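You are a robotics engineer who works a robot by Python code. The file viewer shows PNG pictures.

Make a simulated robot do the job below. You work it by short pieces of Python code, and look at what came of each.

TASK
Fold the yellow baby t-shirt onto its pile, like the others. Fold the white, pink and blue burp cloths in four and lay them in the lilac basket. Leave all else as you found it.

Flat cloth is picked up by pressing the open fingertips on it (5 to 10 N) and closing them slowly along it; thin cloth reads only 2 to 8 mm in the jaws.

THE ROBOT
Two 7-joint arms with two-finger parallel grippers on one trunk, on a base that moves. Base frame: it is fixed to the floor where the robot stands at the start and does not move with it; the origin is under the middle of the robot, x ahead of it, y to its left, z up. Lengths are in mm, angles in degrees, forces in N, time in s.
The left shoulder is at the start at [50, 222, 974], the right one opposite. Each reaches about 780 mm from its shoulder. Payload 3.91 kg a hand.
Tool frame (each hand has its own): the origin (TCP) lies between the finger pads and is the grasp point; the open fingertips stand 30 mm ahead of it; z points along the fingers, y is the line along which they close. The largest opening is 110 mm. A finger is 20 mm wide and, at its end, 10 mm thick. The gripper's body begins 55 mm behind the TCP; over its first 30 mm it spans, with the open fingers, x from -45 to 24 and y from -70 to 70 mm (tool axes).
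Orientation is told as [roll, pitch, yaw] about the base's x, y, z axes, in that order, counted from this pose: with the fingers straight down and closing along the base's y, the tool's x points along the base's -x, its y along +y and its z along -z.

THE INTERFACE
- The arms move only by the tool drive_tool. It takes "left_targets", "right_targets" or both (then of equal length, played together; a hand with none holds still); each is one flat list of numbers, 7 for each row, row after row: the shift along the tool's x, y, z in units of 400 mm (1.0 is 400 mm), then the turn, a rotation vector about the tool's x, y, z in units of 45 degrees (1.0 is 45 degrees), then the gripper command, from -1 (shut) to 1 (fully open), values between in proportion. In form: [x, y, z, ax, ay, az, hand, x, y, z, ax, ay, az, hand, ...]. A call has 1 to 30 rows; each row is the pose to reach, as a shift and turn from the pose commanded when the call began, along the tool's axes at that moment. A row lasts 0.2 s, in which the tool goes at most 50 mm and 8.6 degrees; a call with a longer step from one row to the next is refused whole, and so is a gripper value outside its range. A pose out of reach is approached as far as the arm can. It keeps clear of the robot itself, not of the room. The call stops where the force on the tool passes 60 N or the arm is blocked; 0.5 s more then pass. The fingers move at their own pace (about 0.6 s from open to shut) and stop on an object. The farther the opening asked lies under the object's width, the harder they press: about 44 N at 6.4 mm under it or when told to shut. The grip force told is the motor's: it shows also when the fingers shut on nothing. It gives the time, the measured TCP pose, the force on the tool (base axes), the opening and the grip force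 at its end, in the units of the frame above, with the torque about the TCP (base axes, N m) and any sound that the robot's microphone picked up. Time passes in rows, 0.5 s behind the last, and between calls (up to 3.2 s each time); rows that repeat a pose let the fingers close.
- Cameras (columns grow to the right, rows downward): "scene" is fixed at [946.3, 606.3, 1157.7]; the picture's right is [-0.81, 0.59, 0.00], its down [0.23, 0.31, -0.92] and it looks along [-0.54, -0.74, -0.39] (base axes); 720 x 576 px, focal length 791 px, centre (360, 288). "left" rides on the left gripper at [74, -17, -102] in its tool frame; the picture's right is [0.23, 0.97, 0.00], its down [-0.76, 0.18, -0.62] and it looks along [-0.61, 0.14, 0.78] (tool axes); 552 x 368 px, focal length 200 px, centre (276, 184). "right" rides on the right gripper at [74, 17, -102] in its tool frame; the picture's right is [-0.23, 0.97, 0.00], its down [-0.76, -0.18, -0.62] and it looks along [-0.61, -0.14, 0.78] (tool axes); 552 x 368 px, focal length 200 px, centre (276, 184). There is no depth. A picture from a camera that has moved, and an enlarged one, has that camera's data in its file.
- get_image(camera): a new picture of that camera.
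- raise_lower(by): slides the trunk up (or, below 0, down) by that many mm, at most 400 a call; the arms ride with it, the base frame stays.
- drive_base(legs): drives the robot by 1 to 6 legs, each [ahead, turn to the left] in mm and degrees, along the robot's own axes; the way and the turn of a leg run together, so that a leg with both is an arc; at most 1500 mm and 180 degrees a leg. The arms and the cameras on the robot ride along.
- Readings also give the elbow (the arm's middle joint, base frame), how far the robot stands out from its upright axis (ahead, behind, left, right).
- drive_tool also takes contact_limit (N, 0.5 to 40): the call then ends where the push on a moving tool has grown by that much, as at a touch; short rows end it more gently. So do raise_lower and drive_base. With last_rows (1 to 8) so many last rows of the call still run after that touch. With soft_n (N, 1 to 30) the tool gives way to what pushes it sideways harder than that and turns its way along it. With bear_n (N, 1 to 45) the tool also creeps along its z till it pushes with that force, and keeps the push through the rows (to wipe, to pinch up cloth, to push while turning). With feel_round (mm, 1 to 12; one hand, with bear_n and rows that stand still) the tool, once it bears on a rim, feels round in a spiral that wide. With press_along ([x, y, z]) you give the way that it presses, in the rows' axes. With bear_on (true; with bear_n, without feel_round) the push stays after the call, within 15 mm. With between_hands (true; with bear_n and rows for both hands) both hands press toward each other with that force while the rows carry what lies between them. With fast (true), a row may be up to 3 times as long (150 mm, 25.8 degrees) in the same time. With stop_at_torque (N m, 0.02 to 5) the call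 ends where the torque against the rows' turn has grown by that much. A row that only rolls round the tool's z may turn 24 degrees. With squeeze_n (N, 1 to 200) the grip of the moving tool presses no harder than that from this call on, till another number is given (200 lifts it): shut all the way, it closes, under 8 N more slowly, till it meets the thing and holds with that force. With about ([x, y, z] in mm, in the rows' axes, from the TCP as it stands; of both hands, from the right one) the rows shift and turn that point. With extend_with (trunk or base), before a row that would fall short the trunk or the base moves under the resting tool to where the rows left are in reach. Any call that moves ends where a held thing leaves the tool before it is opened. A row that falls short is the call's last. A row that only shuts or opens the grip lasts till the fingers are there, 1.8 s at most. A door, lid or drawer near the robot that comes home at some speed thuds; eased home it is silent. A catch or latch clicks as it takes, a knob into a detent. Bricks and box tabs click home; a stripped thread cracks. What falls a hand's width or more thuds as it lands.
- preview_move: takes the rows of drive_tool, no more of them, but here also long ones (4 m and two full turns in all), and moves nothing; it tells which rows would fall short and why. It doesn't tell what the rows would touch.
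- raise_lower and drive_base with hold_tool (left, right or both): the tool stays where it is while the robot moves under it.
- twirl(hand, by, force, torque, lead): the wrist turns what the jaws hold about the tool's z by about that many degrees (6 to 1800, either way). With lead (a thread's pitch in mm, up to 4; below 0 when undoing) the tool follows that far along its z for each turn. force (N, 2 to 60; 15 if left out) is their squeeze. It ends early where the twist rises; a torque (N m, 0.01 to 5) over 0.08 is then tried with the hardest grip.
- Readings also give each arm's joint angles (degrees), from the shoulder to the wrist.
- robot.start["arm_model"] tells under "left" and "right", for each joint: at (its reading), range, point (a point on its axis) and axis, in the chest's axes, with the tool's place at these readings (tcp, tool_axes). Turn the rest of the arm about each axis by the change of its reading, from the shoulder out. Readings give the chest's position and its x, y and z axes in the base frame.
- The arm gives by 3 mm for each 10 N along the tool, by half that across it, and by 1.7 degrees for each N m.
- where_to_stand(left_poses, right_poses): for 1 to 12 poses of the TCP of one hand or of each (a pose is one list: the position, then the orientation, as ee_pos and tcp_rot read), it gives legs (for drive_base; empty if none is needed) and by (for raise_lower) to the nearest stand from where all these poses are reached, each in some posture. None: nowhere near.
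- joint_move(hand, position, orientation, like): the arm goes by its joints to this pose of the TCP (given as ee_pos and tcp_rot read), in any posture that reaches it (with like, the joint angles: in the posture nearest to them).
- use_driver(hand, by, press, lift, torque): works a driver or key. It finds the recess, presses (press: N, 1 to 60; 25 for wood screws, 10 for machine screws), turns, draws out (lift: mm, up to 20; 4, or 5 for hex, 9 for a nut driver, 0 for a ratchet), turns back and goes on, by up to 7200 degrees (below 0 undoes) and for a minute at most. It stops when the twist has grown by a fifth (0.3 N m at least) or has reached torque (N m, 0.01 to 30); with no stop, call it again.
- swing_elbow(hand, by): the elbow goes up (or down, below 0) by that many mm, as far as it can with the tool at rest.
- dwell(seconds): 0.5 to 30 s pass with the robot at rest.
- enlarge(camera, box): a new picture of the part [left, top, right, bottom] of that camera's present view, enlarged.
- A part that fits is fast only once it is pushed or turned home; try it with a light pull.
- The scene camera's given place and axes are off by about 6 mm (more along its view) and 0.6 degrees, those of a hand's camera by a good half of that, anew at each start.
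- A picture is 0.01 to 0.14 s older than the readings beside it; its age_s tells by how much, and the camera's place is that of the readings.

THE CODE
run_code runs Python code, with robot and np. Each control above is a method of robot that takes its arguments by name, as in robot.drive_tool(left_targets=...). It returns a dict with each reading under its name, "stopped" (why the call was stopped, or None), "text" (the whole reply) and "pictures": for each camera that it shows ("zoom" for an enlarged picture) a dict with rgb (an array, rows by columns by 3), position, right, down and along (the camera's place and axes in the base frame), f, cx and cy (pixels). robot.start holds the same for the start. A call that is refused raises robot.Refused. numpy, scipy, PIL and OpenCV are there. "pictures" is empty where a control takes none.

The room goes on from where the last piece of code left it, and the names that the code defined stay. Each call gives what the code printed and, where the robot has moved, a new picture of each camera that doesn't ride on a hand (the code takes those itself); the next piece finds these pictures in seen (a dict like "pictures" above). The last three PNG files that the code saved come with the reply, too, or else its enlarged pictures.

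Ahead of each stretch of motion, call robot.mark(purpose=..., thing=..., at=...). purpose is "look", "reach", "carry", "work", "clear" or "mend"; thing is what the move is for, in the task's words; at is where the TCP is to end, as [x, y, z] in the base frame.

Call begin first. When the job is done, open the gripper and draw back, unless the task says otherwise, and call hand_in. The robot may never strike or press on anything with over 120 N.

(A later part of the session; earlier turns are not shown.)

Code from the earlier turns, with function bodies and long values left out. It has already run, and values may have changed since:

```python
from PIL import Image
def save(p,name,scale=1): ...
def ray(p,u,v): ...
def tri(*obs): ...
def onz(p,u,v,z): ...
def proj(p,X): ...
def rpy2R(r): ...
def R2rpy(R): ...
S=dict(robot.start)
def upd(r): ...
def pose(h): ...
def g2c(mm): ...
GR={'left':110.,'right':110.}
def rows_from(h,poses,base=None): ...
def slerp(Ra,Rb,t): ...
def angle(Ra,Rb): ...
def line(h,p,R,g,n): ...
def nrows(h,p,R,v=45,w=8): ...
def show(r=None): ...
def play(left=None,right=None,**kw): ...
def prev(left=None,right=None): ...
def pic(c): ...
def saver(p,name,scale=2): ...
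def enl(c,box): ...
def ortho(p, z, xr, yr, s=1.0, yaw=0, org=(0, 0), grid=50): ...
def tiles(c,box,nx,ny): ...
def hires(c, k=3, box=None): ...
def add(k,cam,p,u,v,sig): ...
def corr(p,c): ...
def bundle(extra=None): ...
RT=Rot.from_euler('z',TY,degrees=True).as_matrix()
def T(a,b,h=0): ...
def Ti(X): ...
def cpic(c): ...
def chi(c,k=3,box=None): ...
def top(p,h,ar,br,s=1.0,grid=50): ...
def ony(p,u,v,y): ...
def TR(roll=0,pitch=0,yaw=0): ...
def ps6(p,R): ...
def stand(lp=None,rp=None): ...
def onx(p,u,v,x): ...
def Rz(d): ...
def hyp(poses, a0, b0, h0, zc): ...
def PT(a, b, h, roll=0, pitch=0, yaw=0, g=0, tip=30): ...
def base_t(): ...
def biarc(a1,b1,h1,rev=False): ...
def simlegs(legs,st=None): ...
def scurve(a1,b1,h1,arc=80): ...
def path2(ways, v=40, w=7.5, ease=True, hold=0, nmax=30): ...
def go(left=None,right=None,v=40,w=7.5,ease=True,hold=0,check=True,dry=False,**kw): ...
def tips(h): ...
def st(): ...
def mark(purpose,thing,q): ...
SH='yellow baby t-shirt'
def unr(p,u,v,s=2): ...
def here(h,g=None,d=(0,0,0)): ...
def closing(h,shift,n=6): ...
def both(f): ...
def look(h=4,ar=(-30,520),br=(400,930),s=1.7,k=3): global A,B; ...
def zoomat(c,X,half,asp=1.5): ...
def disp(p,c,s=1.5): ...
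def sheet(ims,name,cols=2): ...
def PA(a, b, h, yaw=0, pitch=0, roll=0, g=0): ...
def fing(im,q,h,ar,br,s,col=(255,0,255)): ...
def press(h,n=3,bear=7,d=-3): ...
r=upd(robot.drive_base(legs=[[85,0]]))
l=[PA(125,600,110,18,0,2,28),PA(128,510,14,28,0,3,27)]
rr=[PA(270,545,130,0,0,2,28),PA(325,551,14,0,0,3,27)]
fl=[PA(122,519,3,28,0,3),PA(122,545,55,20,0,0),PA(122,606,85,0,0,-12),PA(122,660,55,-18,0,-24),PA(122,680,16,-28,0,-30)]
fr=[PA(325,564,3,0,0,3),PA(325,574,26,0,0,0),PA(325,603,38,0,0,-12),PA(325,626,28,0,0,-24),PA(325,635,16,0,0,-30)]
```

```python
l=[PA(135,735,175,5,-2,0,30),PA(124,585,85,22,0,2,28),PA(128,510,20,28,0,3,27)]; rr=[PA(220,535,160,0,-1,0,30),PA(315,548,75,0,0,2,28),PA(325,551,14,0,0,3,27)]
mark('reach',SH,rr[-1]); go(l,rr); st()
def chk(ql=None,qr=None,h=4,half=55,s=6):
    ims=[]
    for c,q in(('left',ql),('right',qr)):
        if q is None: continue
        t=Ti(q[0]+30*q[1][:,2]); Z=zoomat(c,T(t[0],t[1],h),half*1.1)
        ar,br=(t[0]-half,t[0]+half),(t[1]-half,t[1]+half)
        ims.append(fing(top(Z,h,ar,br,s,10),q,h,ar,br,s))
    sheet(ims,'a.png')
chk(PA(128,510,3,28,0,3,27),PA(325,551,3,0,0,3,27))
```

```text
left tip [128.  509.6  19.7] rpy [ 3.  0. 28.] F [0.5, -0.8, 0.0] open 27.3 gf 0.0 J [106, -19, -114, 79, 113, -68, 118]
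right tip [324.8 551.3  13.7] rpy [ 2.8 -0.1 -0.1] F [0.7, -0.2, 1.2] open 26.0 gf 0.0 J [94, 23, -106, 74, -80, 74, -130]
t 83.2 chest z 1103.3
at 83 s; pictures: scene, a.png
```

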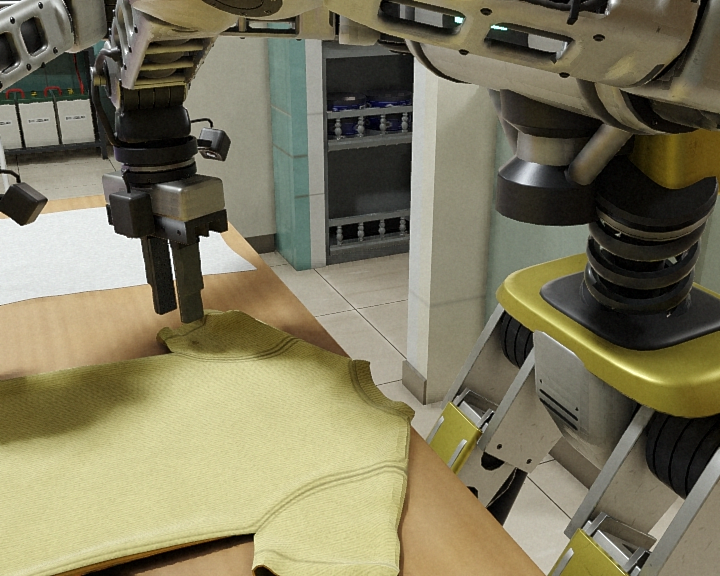

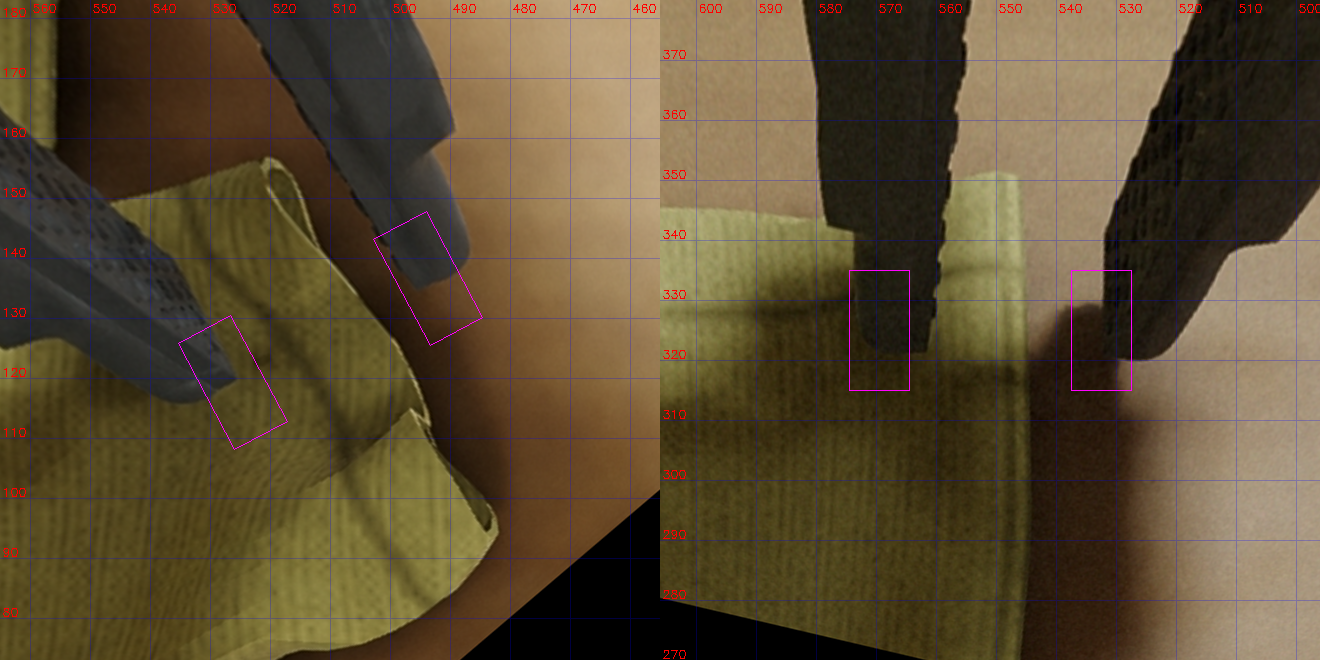

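```python
def ydir(h,s=1):
    y=RT.T@pose(h)[1][:,1]; y[2]=0; return s*y/np.linalg.norm(y)
def pinch(sl=None,sr=None,bear=6,n=4):
    # sl, sr: +1 keeps the finger at the tool's +y in place, -1 the other
    kw={}
    if sl is not None: press('left',bear=bear,d=-2)
    if sr is not None: press('right',bear=bear,d=-2)
    if sl is not None: kw['left']=closing('left',ydir('left',sl)*(GR['left']-3)/2,n)[:-1]
    if sr is not None: kw['right']=closing('right',ydir('right',sr)*(GR['right']-3)/2,n)[:-1]
    r=play(**kw,bear_n=bear); st(); return r
def close_up(half=45,name='a.png'):
    sheet([disp(zoomat(c,pose(c)[0]+25*pose(c)[1][:,2],half),c,1.3) for c in('left','right')],name)
go([PA(127,513,6,30,0,3,27)],[PA(326,554,6,0,0,3,27)],v=10,check=False)
mark('work',SH,PA(326,566,3)); r=pinch(1,1); close_up()
```

```text
left tip [121.1 523.    1.8] rpy [ 2.7 -0.1 29.9] F [0.1, -2.6, 6.1] open 3.7 gf 6.7 J [102, -16, -113, 83, 107, -68, 123]
right tip [326.4 566.    2.1] rpy [ 3.1 -0.2 -0.1] F [-0.2, -1.0, 6.2] open 2.2 gf 43.6 J [92, 20, -106, 72, -81, 73, -130]
t 86.7 chest z 1104.4
at 87 s; pictures: scene, a.png
```

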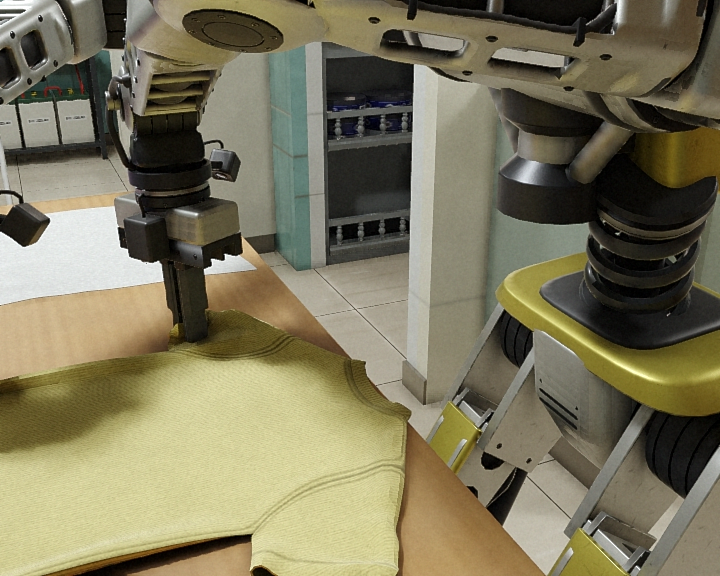

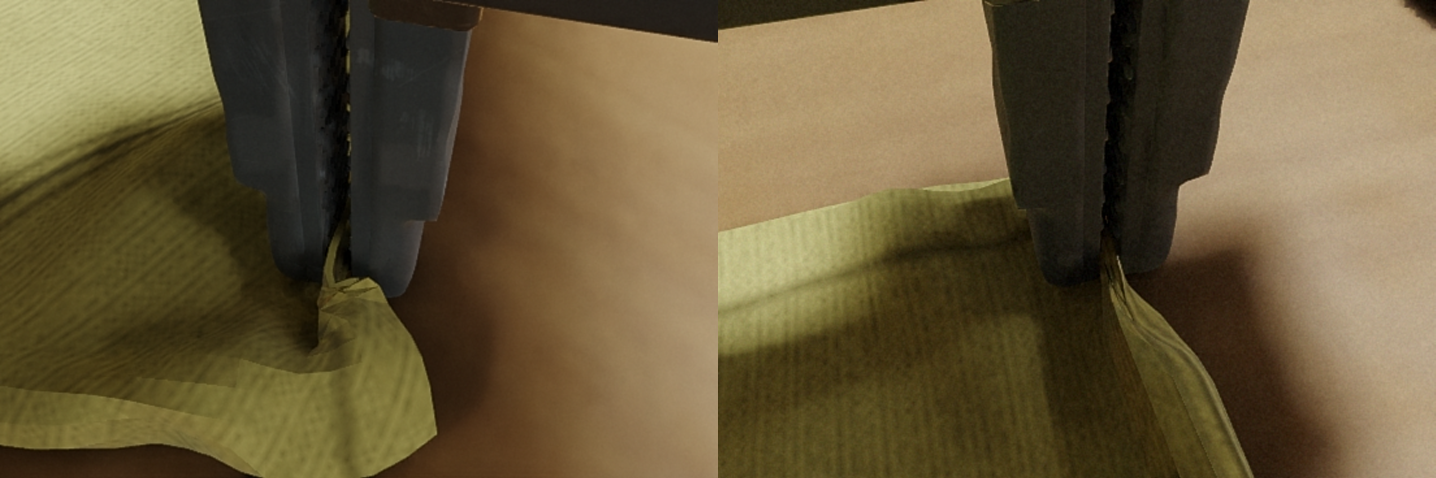

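```python
_rows_from=rows_from
def rows_from(h,poses,base=None):
    p0,Ra=pose(h); fz=S[h+'_contact_force'][2]
    if LIFT[0] and fz>4: p0=p0-np.array([0,0,min(0.35*fz,4)])
    return _rows_from(h,poses,(p0,Ra))
LIFT=[False]
def golift(*a,**k):
    LIFT[0]=True
    try: return go(*a,**k)
    finally: LIFT[0]=False
fl=[PA(121,526,14,29,0,2),PA(121,548,55,20,0,0),PA(121,606,80,0,0,-12),PA(121,656,54,-18,0,-24),PA(121,676,18,-28,0,-30)]
fr=[PA(326,567,10,0,0,2),PA(326,577,26,0,0,0),PA(326,603,37,0,0,-12),PA(326,625,29,0,0,-24),PA(326,636,18,0,0,-30)]
mark('work',SH,fl[-1]); golift(fl,fr,v=16,w=6); st()
saver(cpic('left'),'a.png',2); saver(cpic('right'),'b.png',2)
```

```text
left tip [120.6 677.2  18.9] rpy [-29.9   0.3 -27.6] F [-0.3, 0.2, 0.9] open 3.4 gf 6.0 J [90, 37, -105, 115, 106, -55, 42]
right tip [325.4 636.6  18.1] rpy [-29.9   0.3   0.2] F [-0.3, 0.2, -1.5] open 2.2 gf 43.8 J [89, -20, -118, 30, -86, 98, -132]
t 90.9 chest z 1103.8
at 91 s; pictures: scene, a.png, b.png
```

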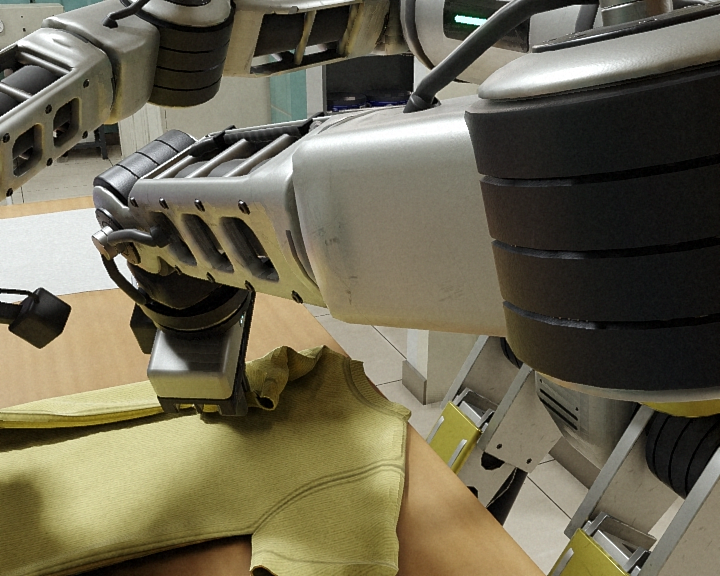

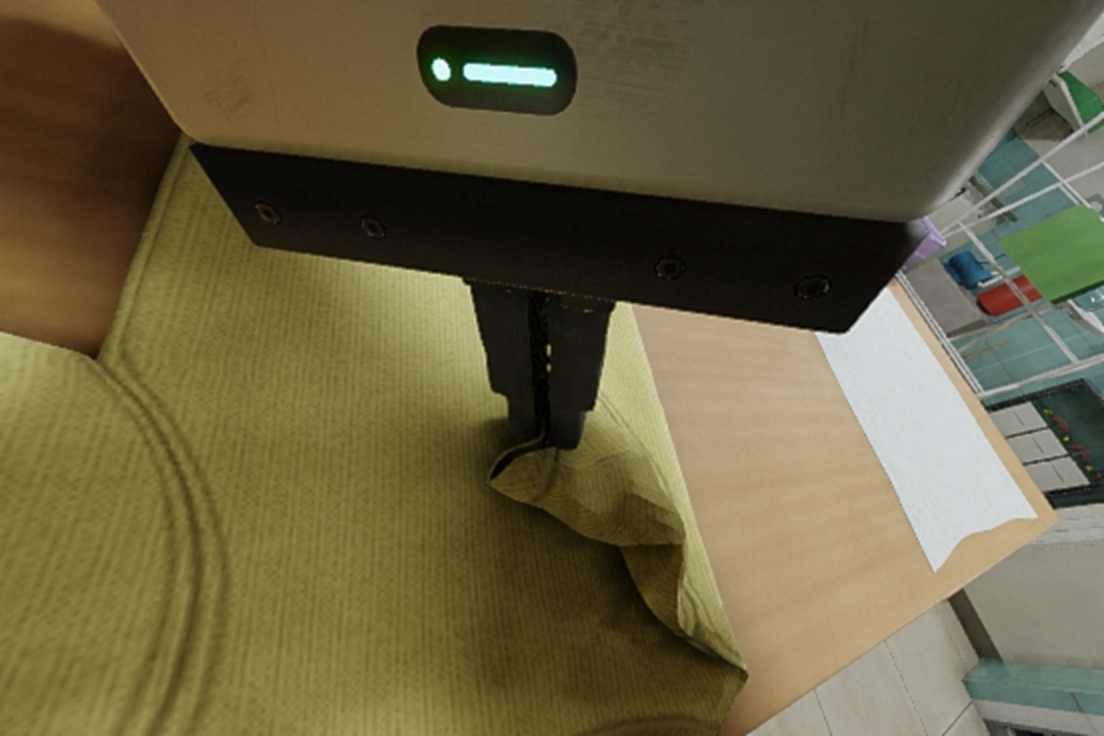

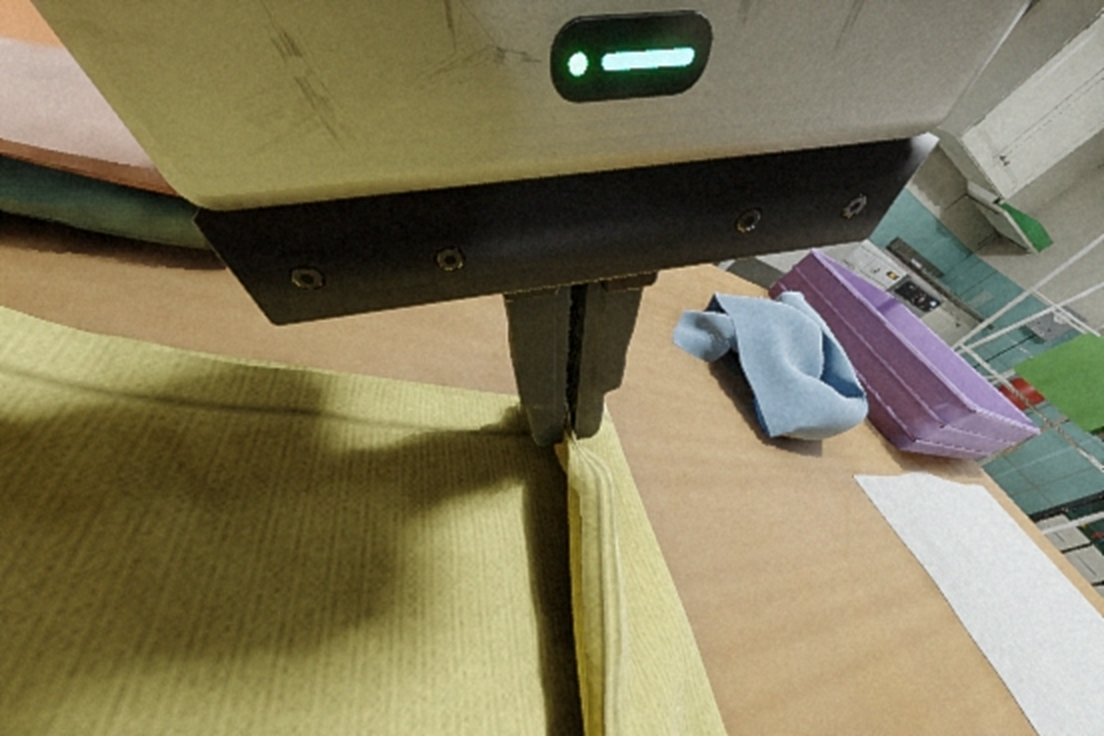

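```python
A=chi('left',3); B=chi('right',3); C=chi('scene',2,[0,288,480,576])
sheet([top(A,8,(-20,380),(560,900),1.6),top(B,8,(-20,380),(560,900),1.6),top(C,8,(-20,380),(560,900),1.6)],'a.png',3)
Image.fromarray(C['rgb'][600:1152,0:900]).resize((1350,828)).save('b.png')
```

```text
at 91 s; pictures: a.png, b.png
```

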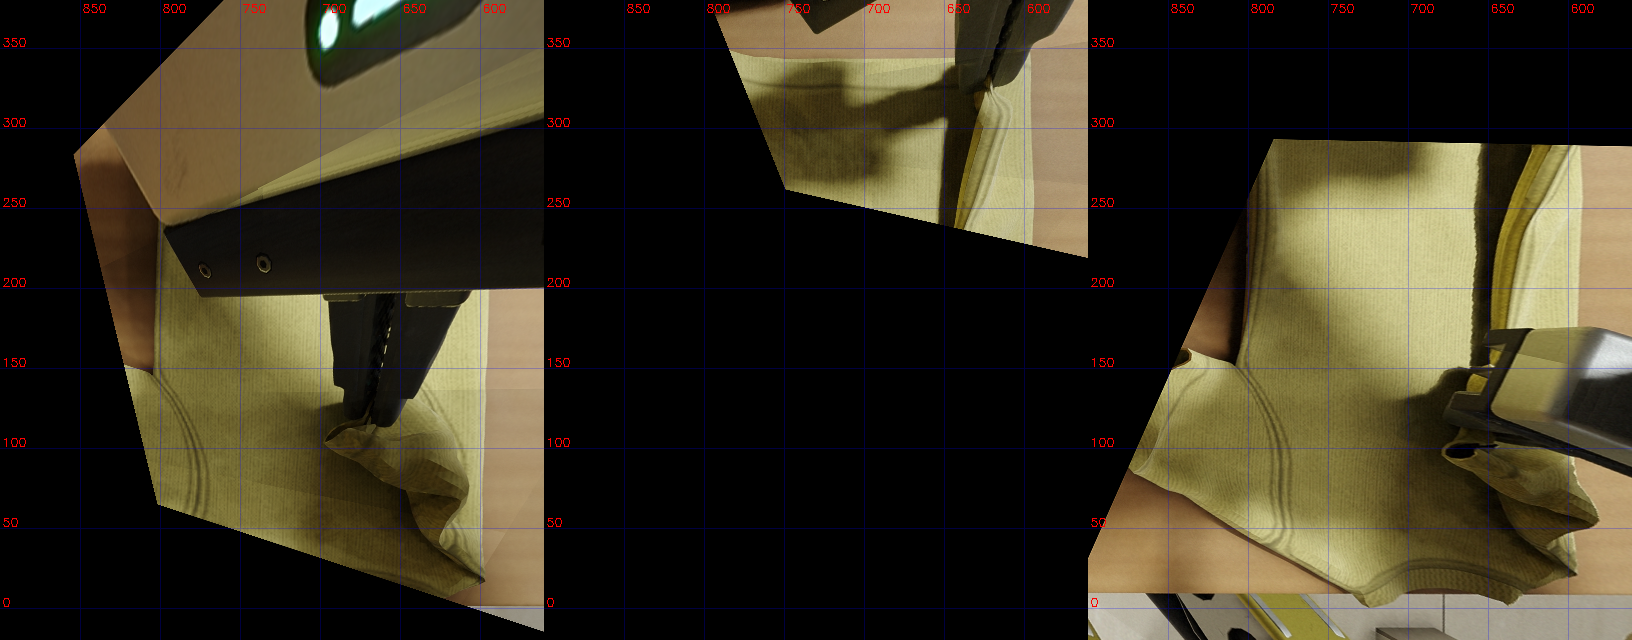

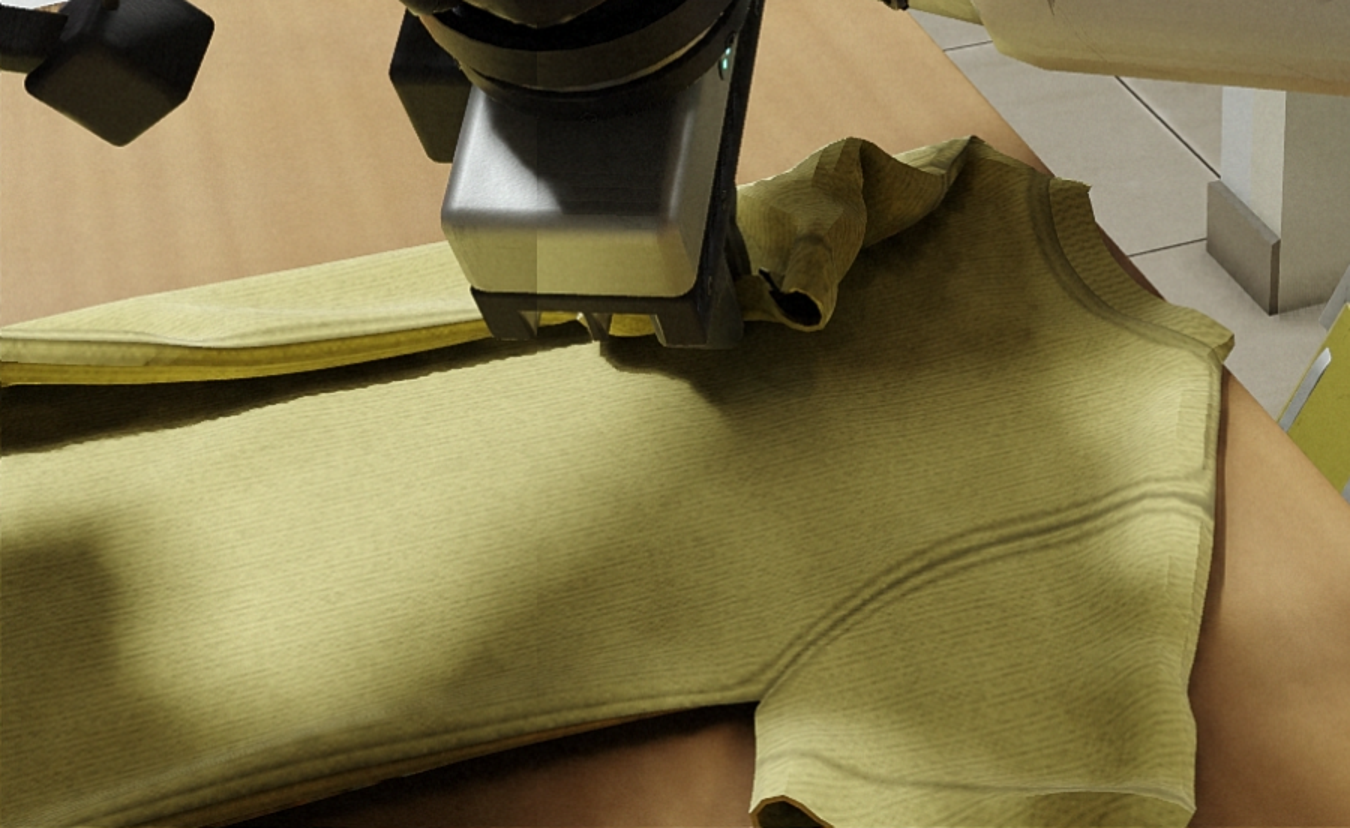

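```python
go([PA(123,700,17,-34,0,-30)],[PA(326,642,17,0,0,-30)],v=8,check=False); st()
save(enl('scene',[100,300,440,572]),'a.png',1.2)
mark('clear',SH,PA(130,760,60))
l=[PA(123,703,15,-34,0,-18,30),PA(132,720,11,-34,0,-5,32),PA(146,745,10,-34,0,0,32),PA(150,755,45,-34,0,0,32)]
rr=[PA(326,646,14,0,0,-18,30),PA(326,664,10,0,0,-5,32),PA(326,692,9,0,0,0,32),PA(326,700,45,0,0,0,32)]
go(l,rr,v=12,w=6); st()
saver(cpic('left'),'b.png',2); saver(cpic('right'),'c.png',2)
```

```text
left tip [123.1 700.   16.4] rpy [-30.1   0.3 -34.3] F [-0.3, -0.2, 1.1] open 3.4 gf 6.0 J [88, 40, -103, 113, 110, -60, 30]
right tip [325.9 641.3  16.5] rpy [-29.9  -0.2   0.2] F [-0.2, -1.2, -0.6] open 2.2 gf 44.3 J [88, -21, -118, 28, -86, 98, -132]
t 92.2 chest z 1103.8
left tip [150.  755.1  45.3] rpy [  0.2  -0.2 -34. ] F [0.6, -0.4, -0.4] open 32.5 gf 0.0 J [106, 33, -112, 120, 96, -73, 50]
right tip [326.4 700.4  45.7] rpy [-0.1  0.2 -0.1] F [-0.6, -2.0, 0.2] open 32.2 gf 0.0 J [94, -6, -103, 49, -78, 83, -126]
t 95.0 chest z 1103.4
at 95 s; pictures: scene, a.png, b.png, c.png
```

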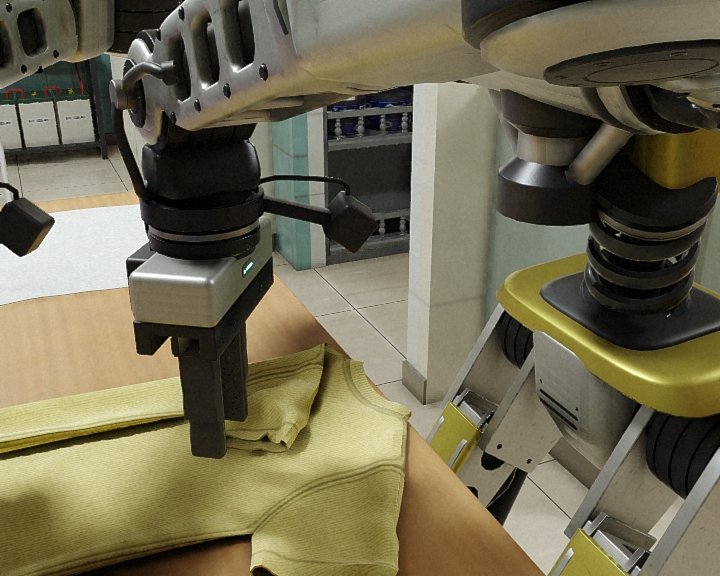

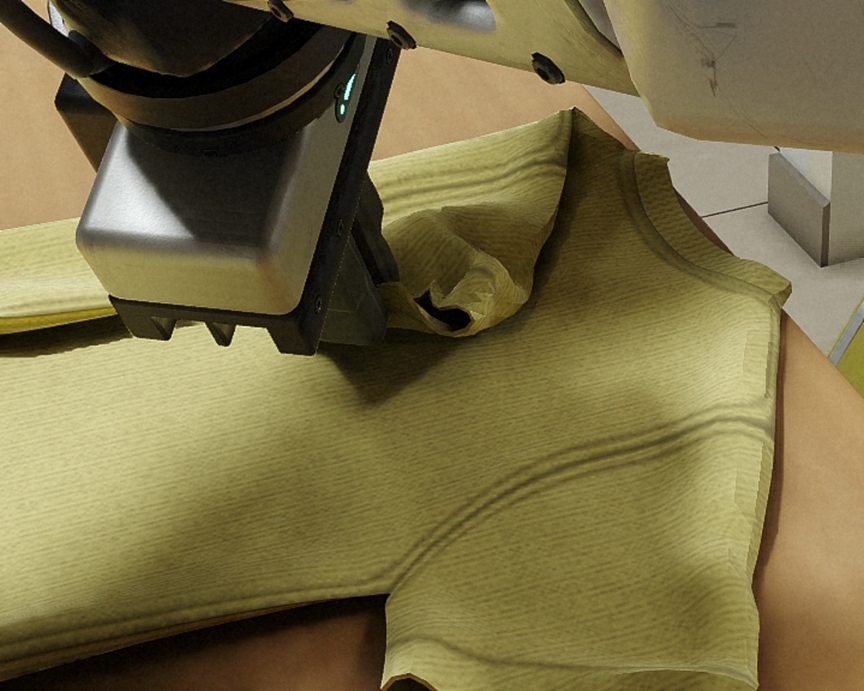

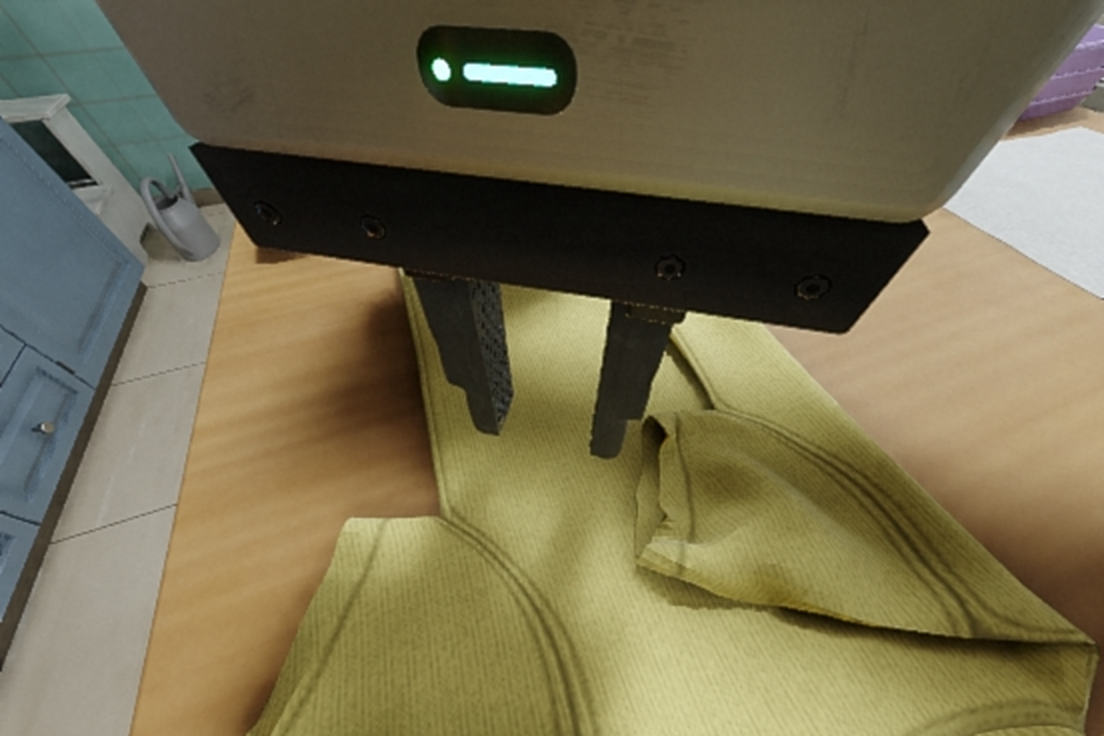

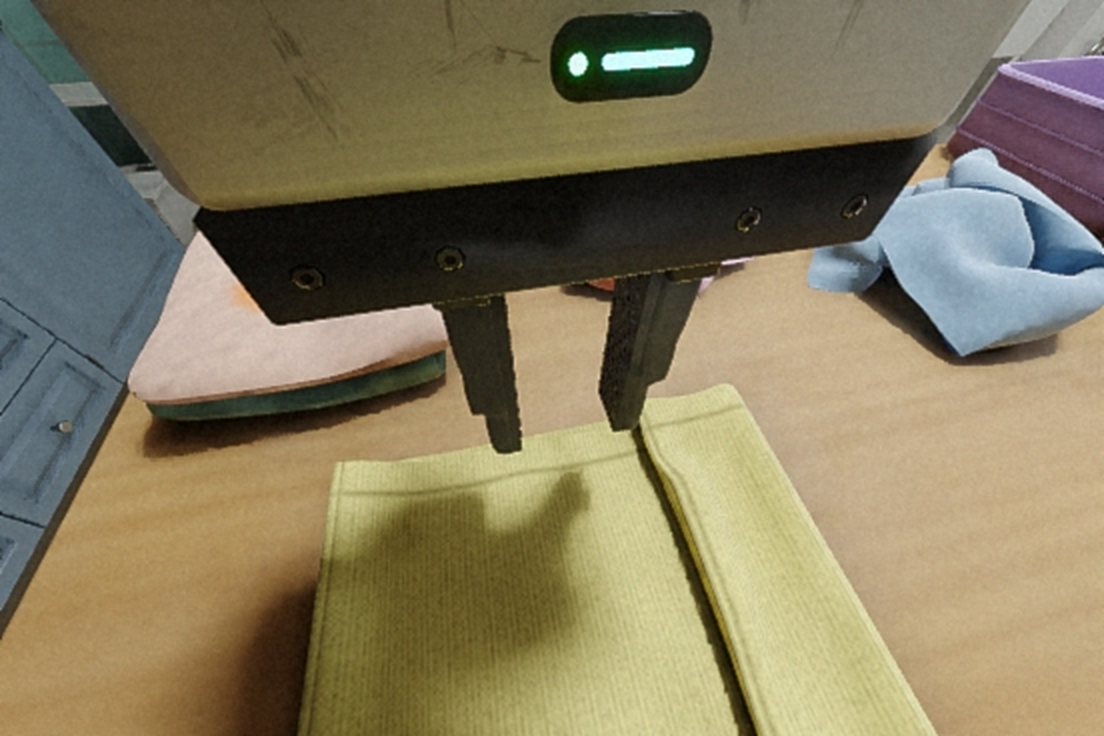

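```python
A=chi('left',3); B=chi('right',3)
sheet([top(A,6,(-20,380),(560,920),2),top(B,6,(-20,380),(560,920),2)],'b.png',2)
l=[PA(190,850,90,-15,0,0,30),PA(300,830,75,0,0,-2,28),PA(323,800,35,0,0,-3,27),PA(326,793,14,0,0,-3,27)]
rr=[PA(250,600,110,0,0,0,30),PA(125,630,120,-15,0,0,28),PA(112,790,75,-28,0,-2,27),PA(126,856,20,-30,0,-3,27)]
mark('reach',SH,rr[-1]); go(l,rr); st()
chk(PA(326,793,3,0,0,-3,27),PA(126,856,3,-30,0,-3,27))
```

```text
PREVIEW (17 rows): right hand would fall short: row 17 (row 17: joint 2 at its end (1 is at the shoulder); short by 9.0 mm and 0.0 degrees; no clear posture reaches the last pose from here; with extend_with the robot looks for a place from which the rows are in reach)
Traceback (most recent call last):
  File "code43", line 6, in <module>
    mark('reach',SH,rr[-1]); go(l,rr); st()
                             ~~^^^^^^
  File "code17", line 30, in go
    if not dry: raise RuntimeError('not in reach')
                ^^^^^^^^^^^^^^^^^^^^^^^^^^^^^^^^^^
RuntimeError: not in reach
at 95 s; pictures: scene, b.png
```

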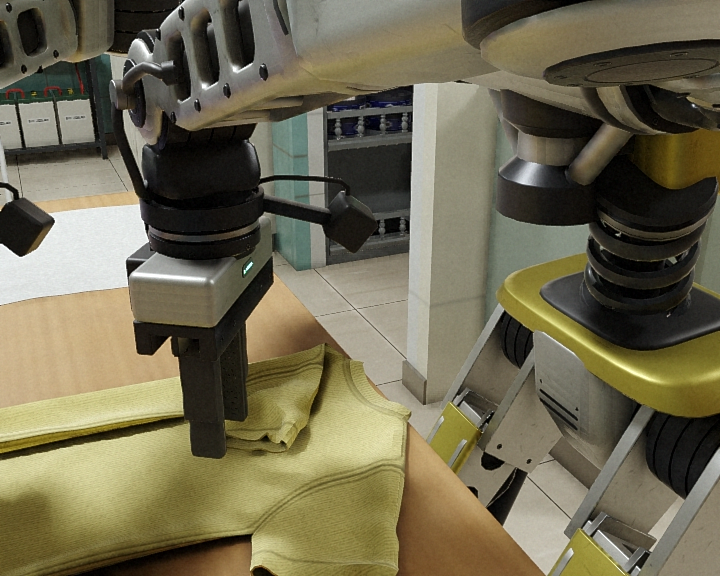

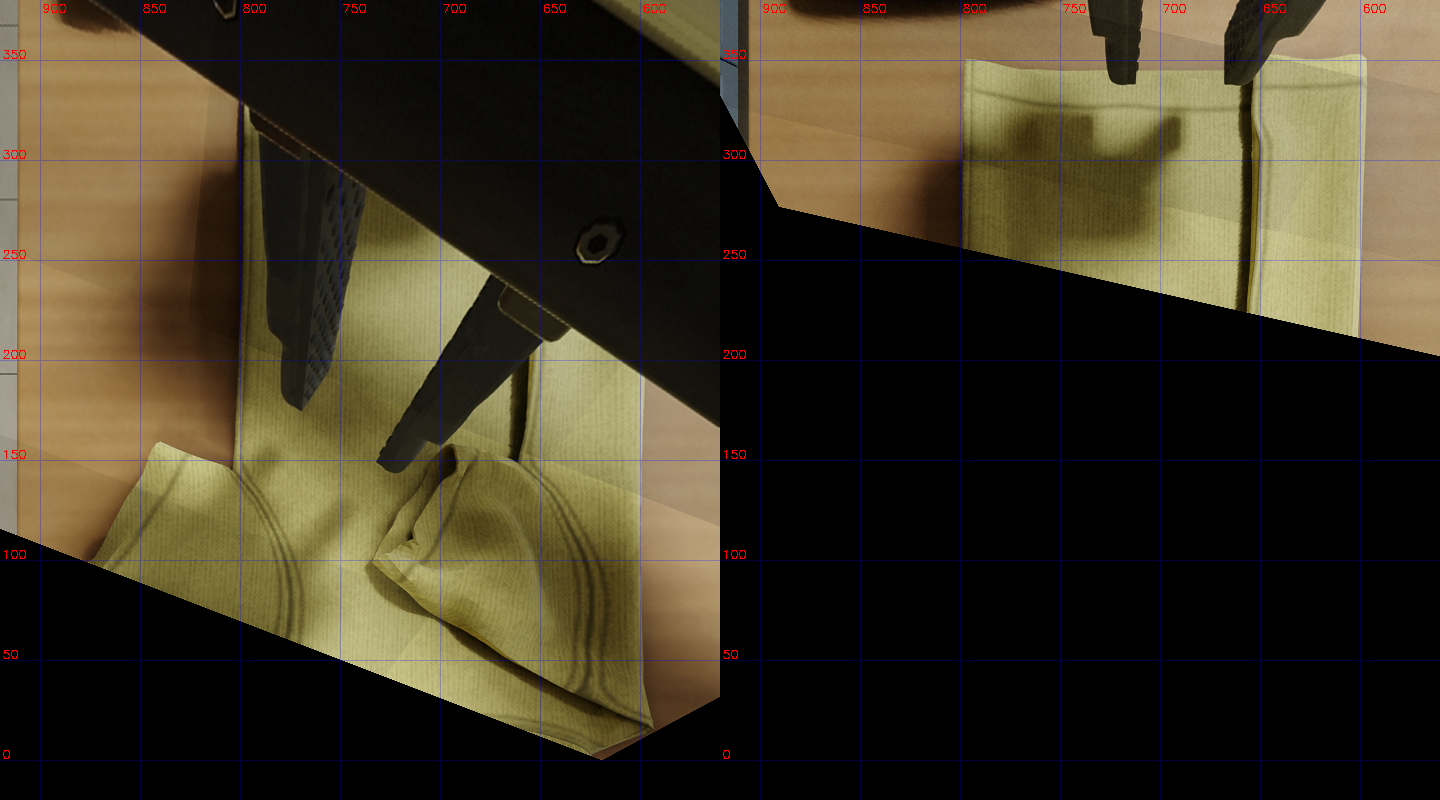

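```python
l=[PA(190,850,90,-15,0,0,30),PA(300,830,75,0,0,-2,28),PA(323,800,35,0,0,-3,27),PA(326,790,14,0,0,-3,27)]
rr=[PA(250,600,110,0,0,0,30),PA(135,630,120,-15,0,0,28),PA(120,790,75,-28,5,-2,27),PA(126,851,18,-28,8,-3,27)]
fr=[PA(121,841,3,-28,8,-3),PA(121,838,14,-28,8,-2),PA(121,812,62,-20,5,0),PA(121,742,95,0,0,12),PA(121,668,66,20,0,24),PA(123,634,24,33,0,30)]
fl=[PA(326,778,3,0,0,-3),PA(326,777,10,0,0,-2),PA(326,767,26,0,0,0),PA(326,741,37,0,0,12),PA(326,716,29,0,0,24),PA(326,704,17,0,0,30)]
go(l+fl,rr+fr,dry=True)
```

```text
PREVIEW (28 rows): every row is in reach
at 95 s; pictures: scene
```

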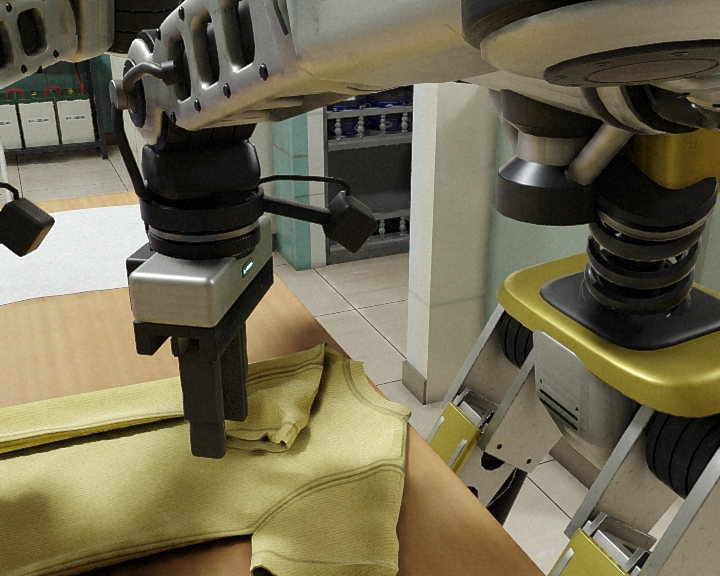

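```python
mark('reach',SH,rr[-1]); go(l,rr); st()
chk(PA(326,790,3,0,0,-3,27),PA(126,851,3,-28,8,-3,27))
```

```text
left tip [326.3 789.6  13.3] rpy [-3.1 -0.1 -0.2] F [0.1, 1.3, -1.1] open 26.4 gf 0.1 J [97, 26, -111, 76, 103, -72, 46]
right tip [126.3 851.4  17.2] rpy [ -3.    8.1 -28.1] F [-0.9, -1.3, 0.9] open 26.4 gf 0.0 J [94, -23, -105, 64, -70, 77, -69]
t 98.7 chest z 1104.7
at 99 s; pictures: scene, a.png
```

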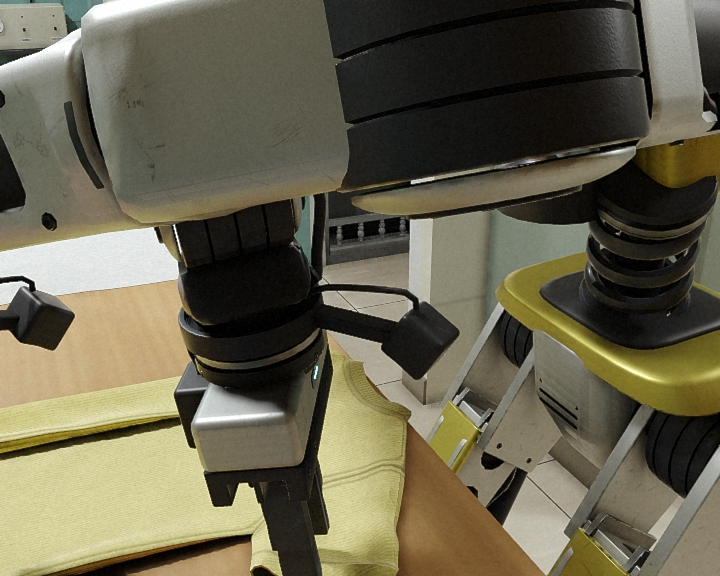

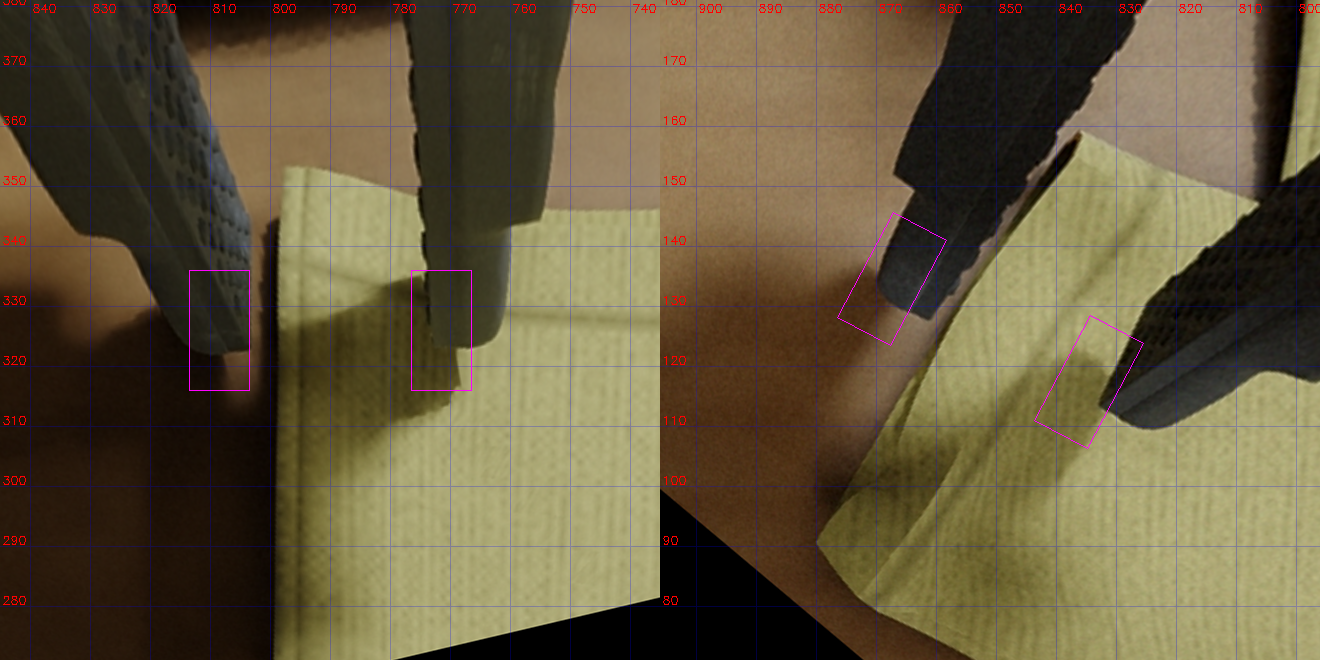

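```python
def pinch(sl=None,sr=None,bear=6,n=4):
    kw={}
    if sl is not None: press('left',bear=bear,d=-2)
    if sr is not None: press('right',bear=bear,d=-2)
    if sl is not None: kw['left']=closing('left',ydir('left',sl)*(GR['left']-3)/2,n)[:-1]
    if sr is not None: kw['right']=closing('right',ydir('right',sr)*(GR['right']-3)/2,n)[:-1]
    r=play(**kw); st(); return r
go([PA(328,790,6,0,0,-3,27)],[PA(125,849,6,-29,9,-3,27)],v=10,check=False)
mark('work',SH,PA(328,778,3)); r=pinch(-1,-1); close_up()
```

```text
left tip [327.7 778.7   2.1] rpy [-3.1  0.   0.2] F [-0.4, 2.4, 0.8] open 2.2 gf 44.3 J [95, 24, -111, 74, 102, -71, 47]
right tip [119.5 838.6   3.3] rpy [ -3.    8.7 -28.9] F [2.1, 1.5, 5.3] open 3.1 gf 42.4 J [93, -20, -106, 68, -72, 74, -67]
t 102.5 chest z 1104.7
at 103 s; pictures: scene, a.png
```

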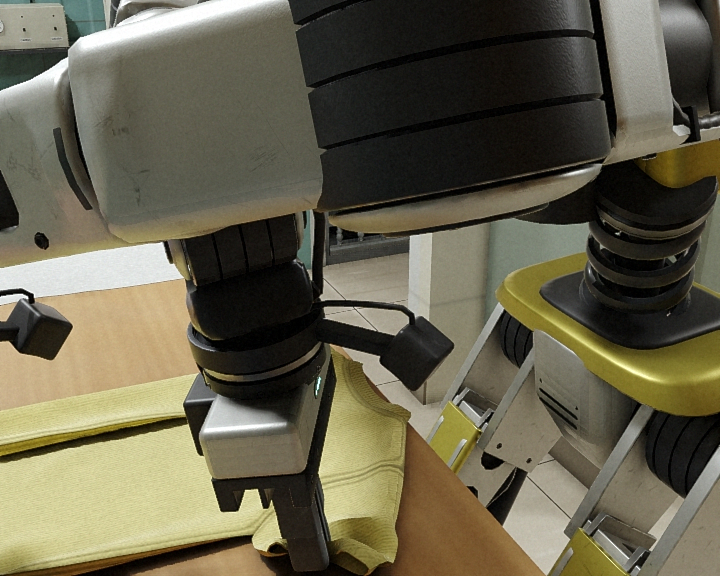

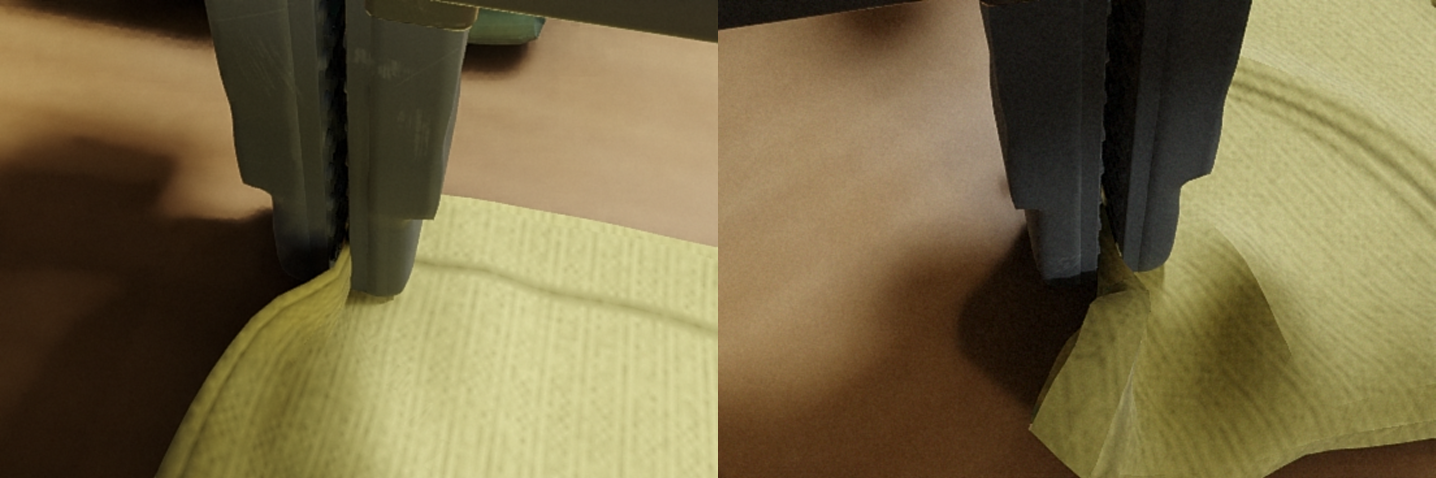

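```python
fr=[PA(120,836,15,-28,8,-2),PA(120,810,62,-20,5,0),PA(121,742,92,0,0,12),PA(122,672,64,20,0,24),PA(123,638,25,33,0,30)]
fl=[PA(328,777,10,0,0,-2),PA(328,767,26,0,0,0),PA(328,741,37,0,0,12),PA(328,716,29,0,0,24),PA(328,704,17,0,0,30)]
mark('work',SH,fr[-1]); golift(fl,fr,v=16,w=6); st()
A=chi('left',3); B=chi('right',3); C=chi('scene',2,[0,288,480,576])
sheet([top(A,8,(-20,380),(560,860),1.8),top(B,8,(-20,380),(560,860),1.8),top(C,8,(-20,380),(560,860),1.8)],'a.png',3)
```

```text
left tip [328.  703.3  15.4] rpy [30.2 -0.1  0.1] F [0.1, -0.8, -0.8] open 2.2 gf 44.0 J [92, -14, -121, 40, 97, -96, 51]
right tip [122.1 637.8  24.8] rpy [30.4  0.2 32.9] F [1.0, -0.6, 4.5] open 2.8 gf 41.6 J [85, 37, -98, 112, -73, 62, -144]
t 107.2 chest z 1103.9
at 107 s; pictures: scene, a.png
```

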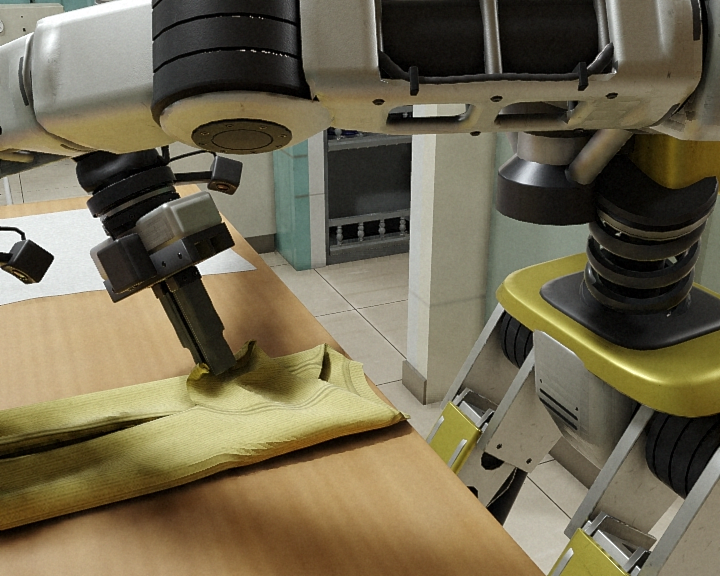

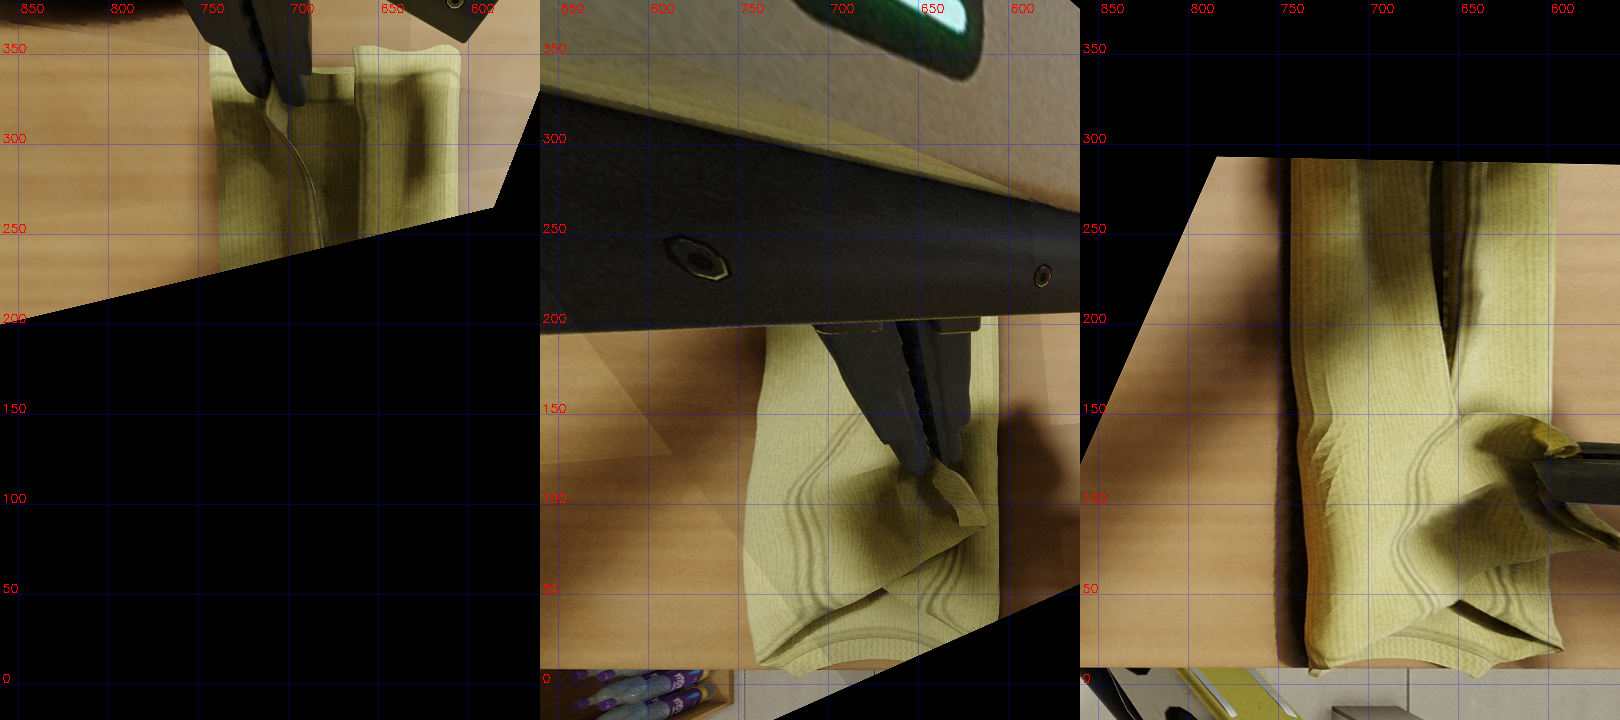

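```python
go([PA(328,708,16,0,0,30)],[PA(120,654,22,30,0,30)],v=6,check=False)
mark('clear',SH,PA(130,610,60))
rr=[PA(120,652,21,30,0,18,28),PA(127,638,17,30,0,5,30),PA(137,618,15,30,0,0,30),PA(140,610,55,30,0,0,30)]
l=[PA(328,704,14,0,0,18,30),PA(328,688,11,0,0,5,30),PA(328,664,11,0,0,0,30),PA(328,664,55,0,0,0,30)]
go(l,rr,v=12,w=6)
l=[PA(300,770,130,0,0,0,30),PA(150,800,210,0,-3,0,30)]; rr=[PA(90,570,130,15,0,0,30),PA(55,560,200,0,-3,0,30)]
go(l,rr); st(); look(h=10,ar=(-40,420),br=(520,930),s=2)
```

```text
left tip [150.2 801.4 209.6] rpy [-0.5 -3.1 -0.1] F [1.0, -0.4, -0.1] open 30.4 gf 0.0 J [125, 44, -99, 119, 116, -90, 73]
right tip [ 54.5 560.1 200. ] rpy [-0.4 -3.3  0.1] F [2.0, -0.9, 1.5] open 27.9 gf 0.1 J [125, 37, -90, 133, -59, 87, -84]
t 113.8 chest z 1104.1
at 114 s; pictures: scene, a.png, b.png
```

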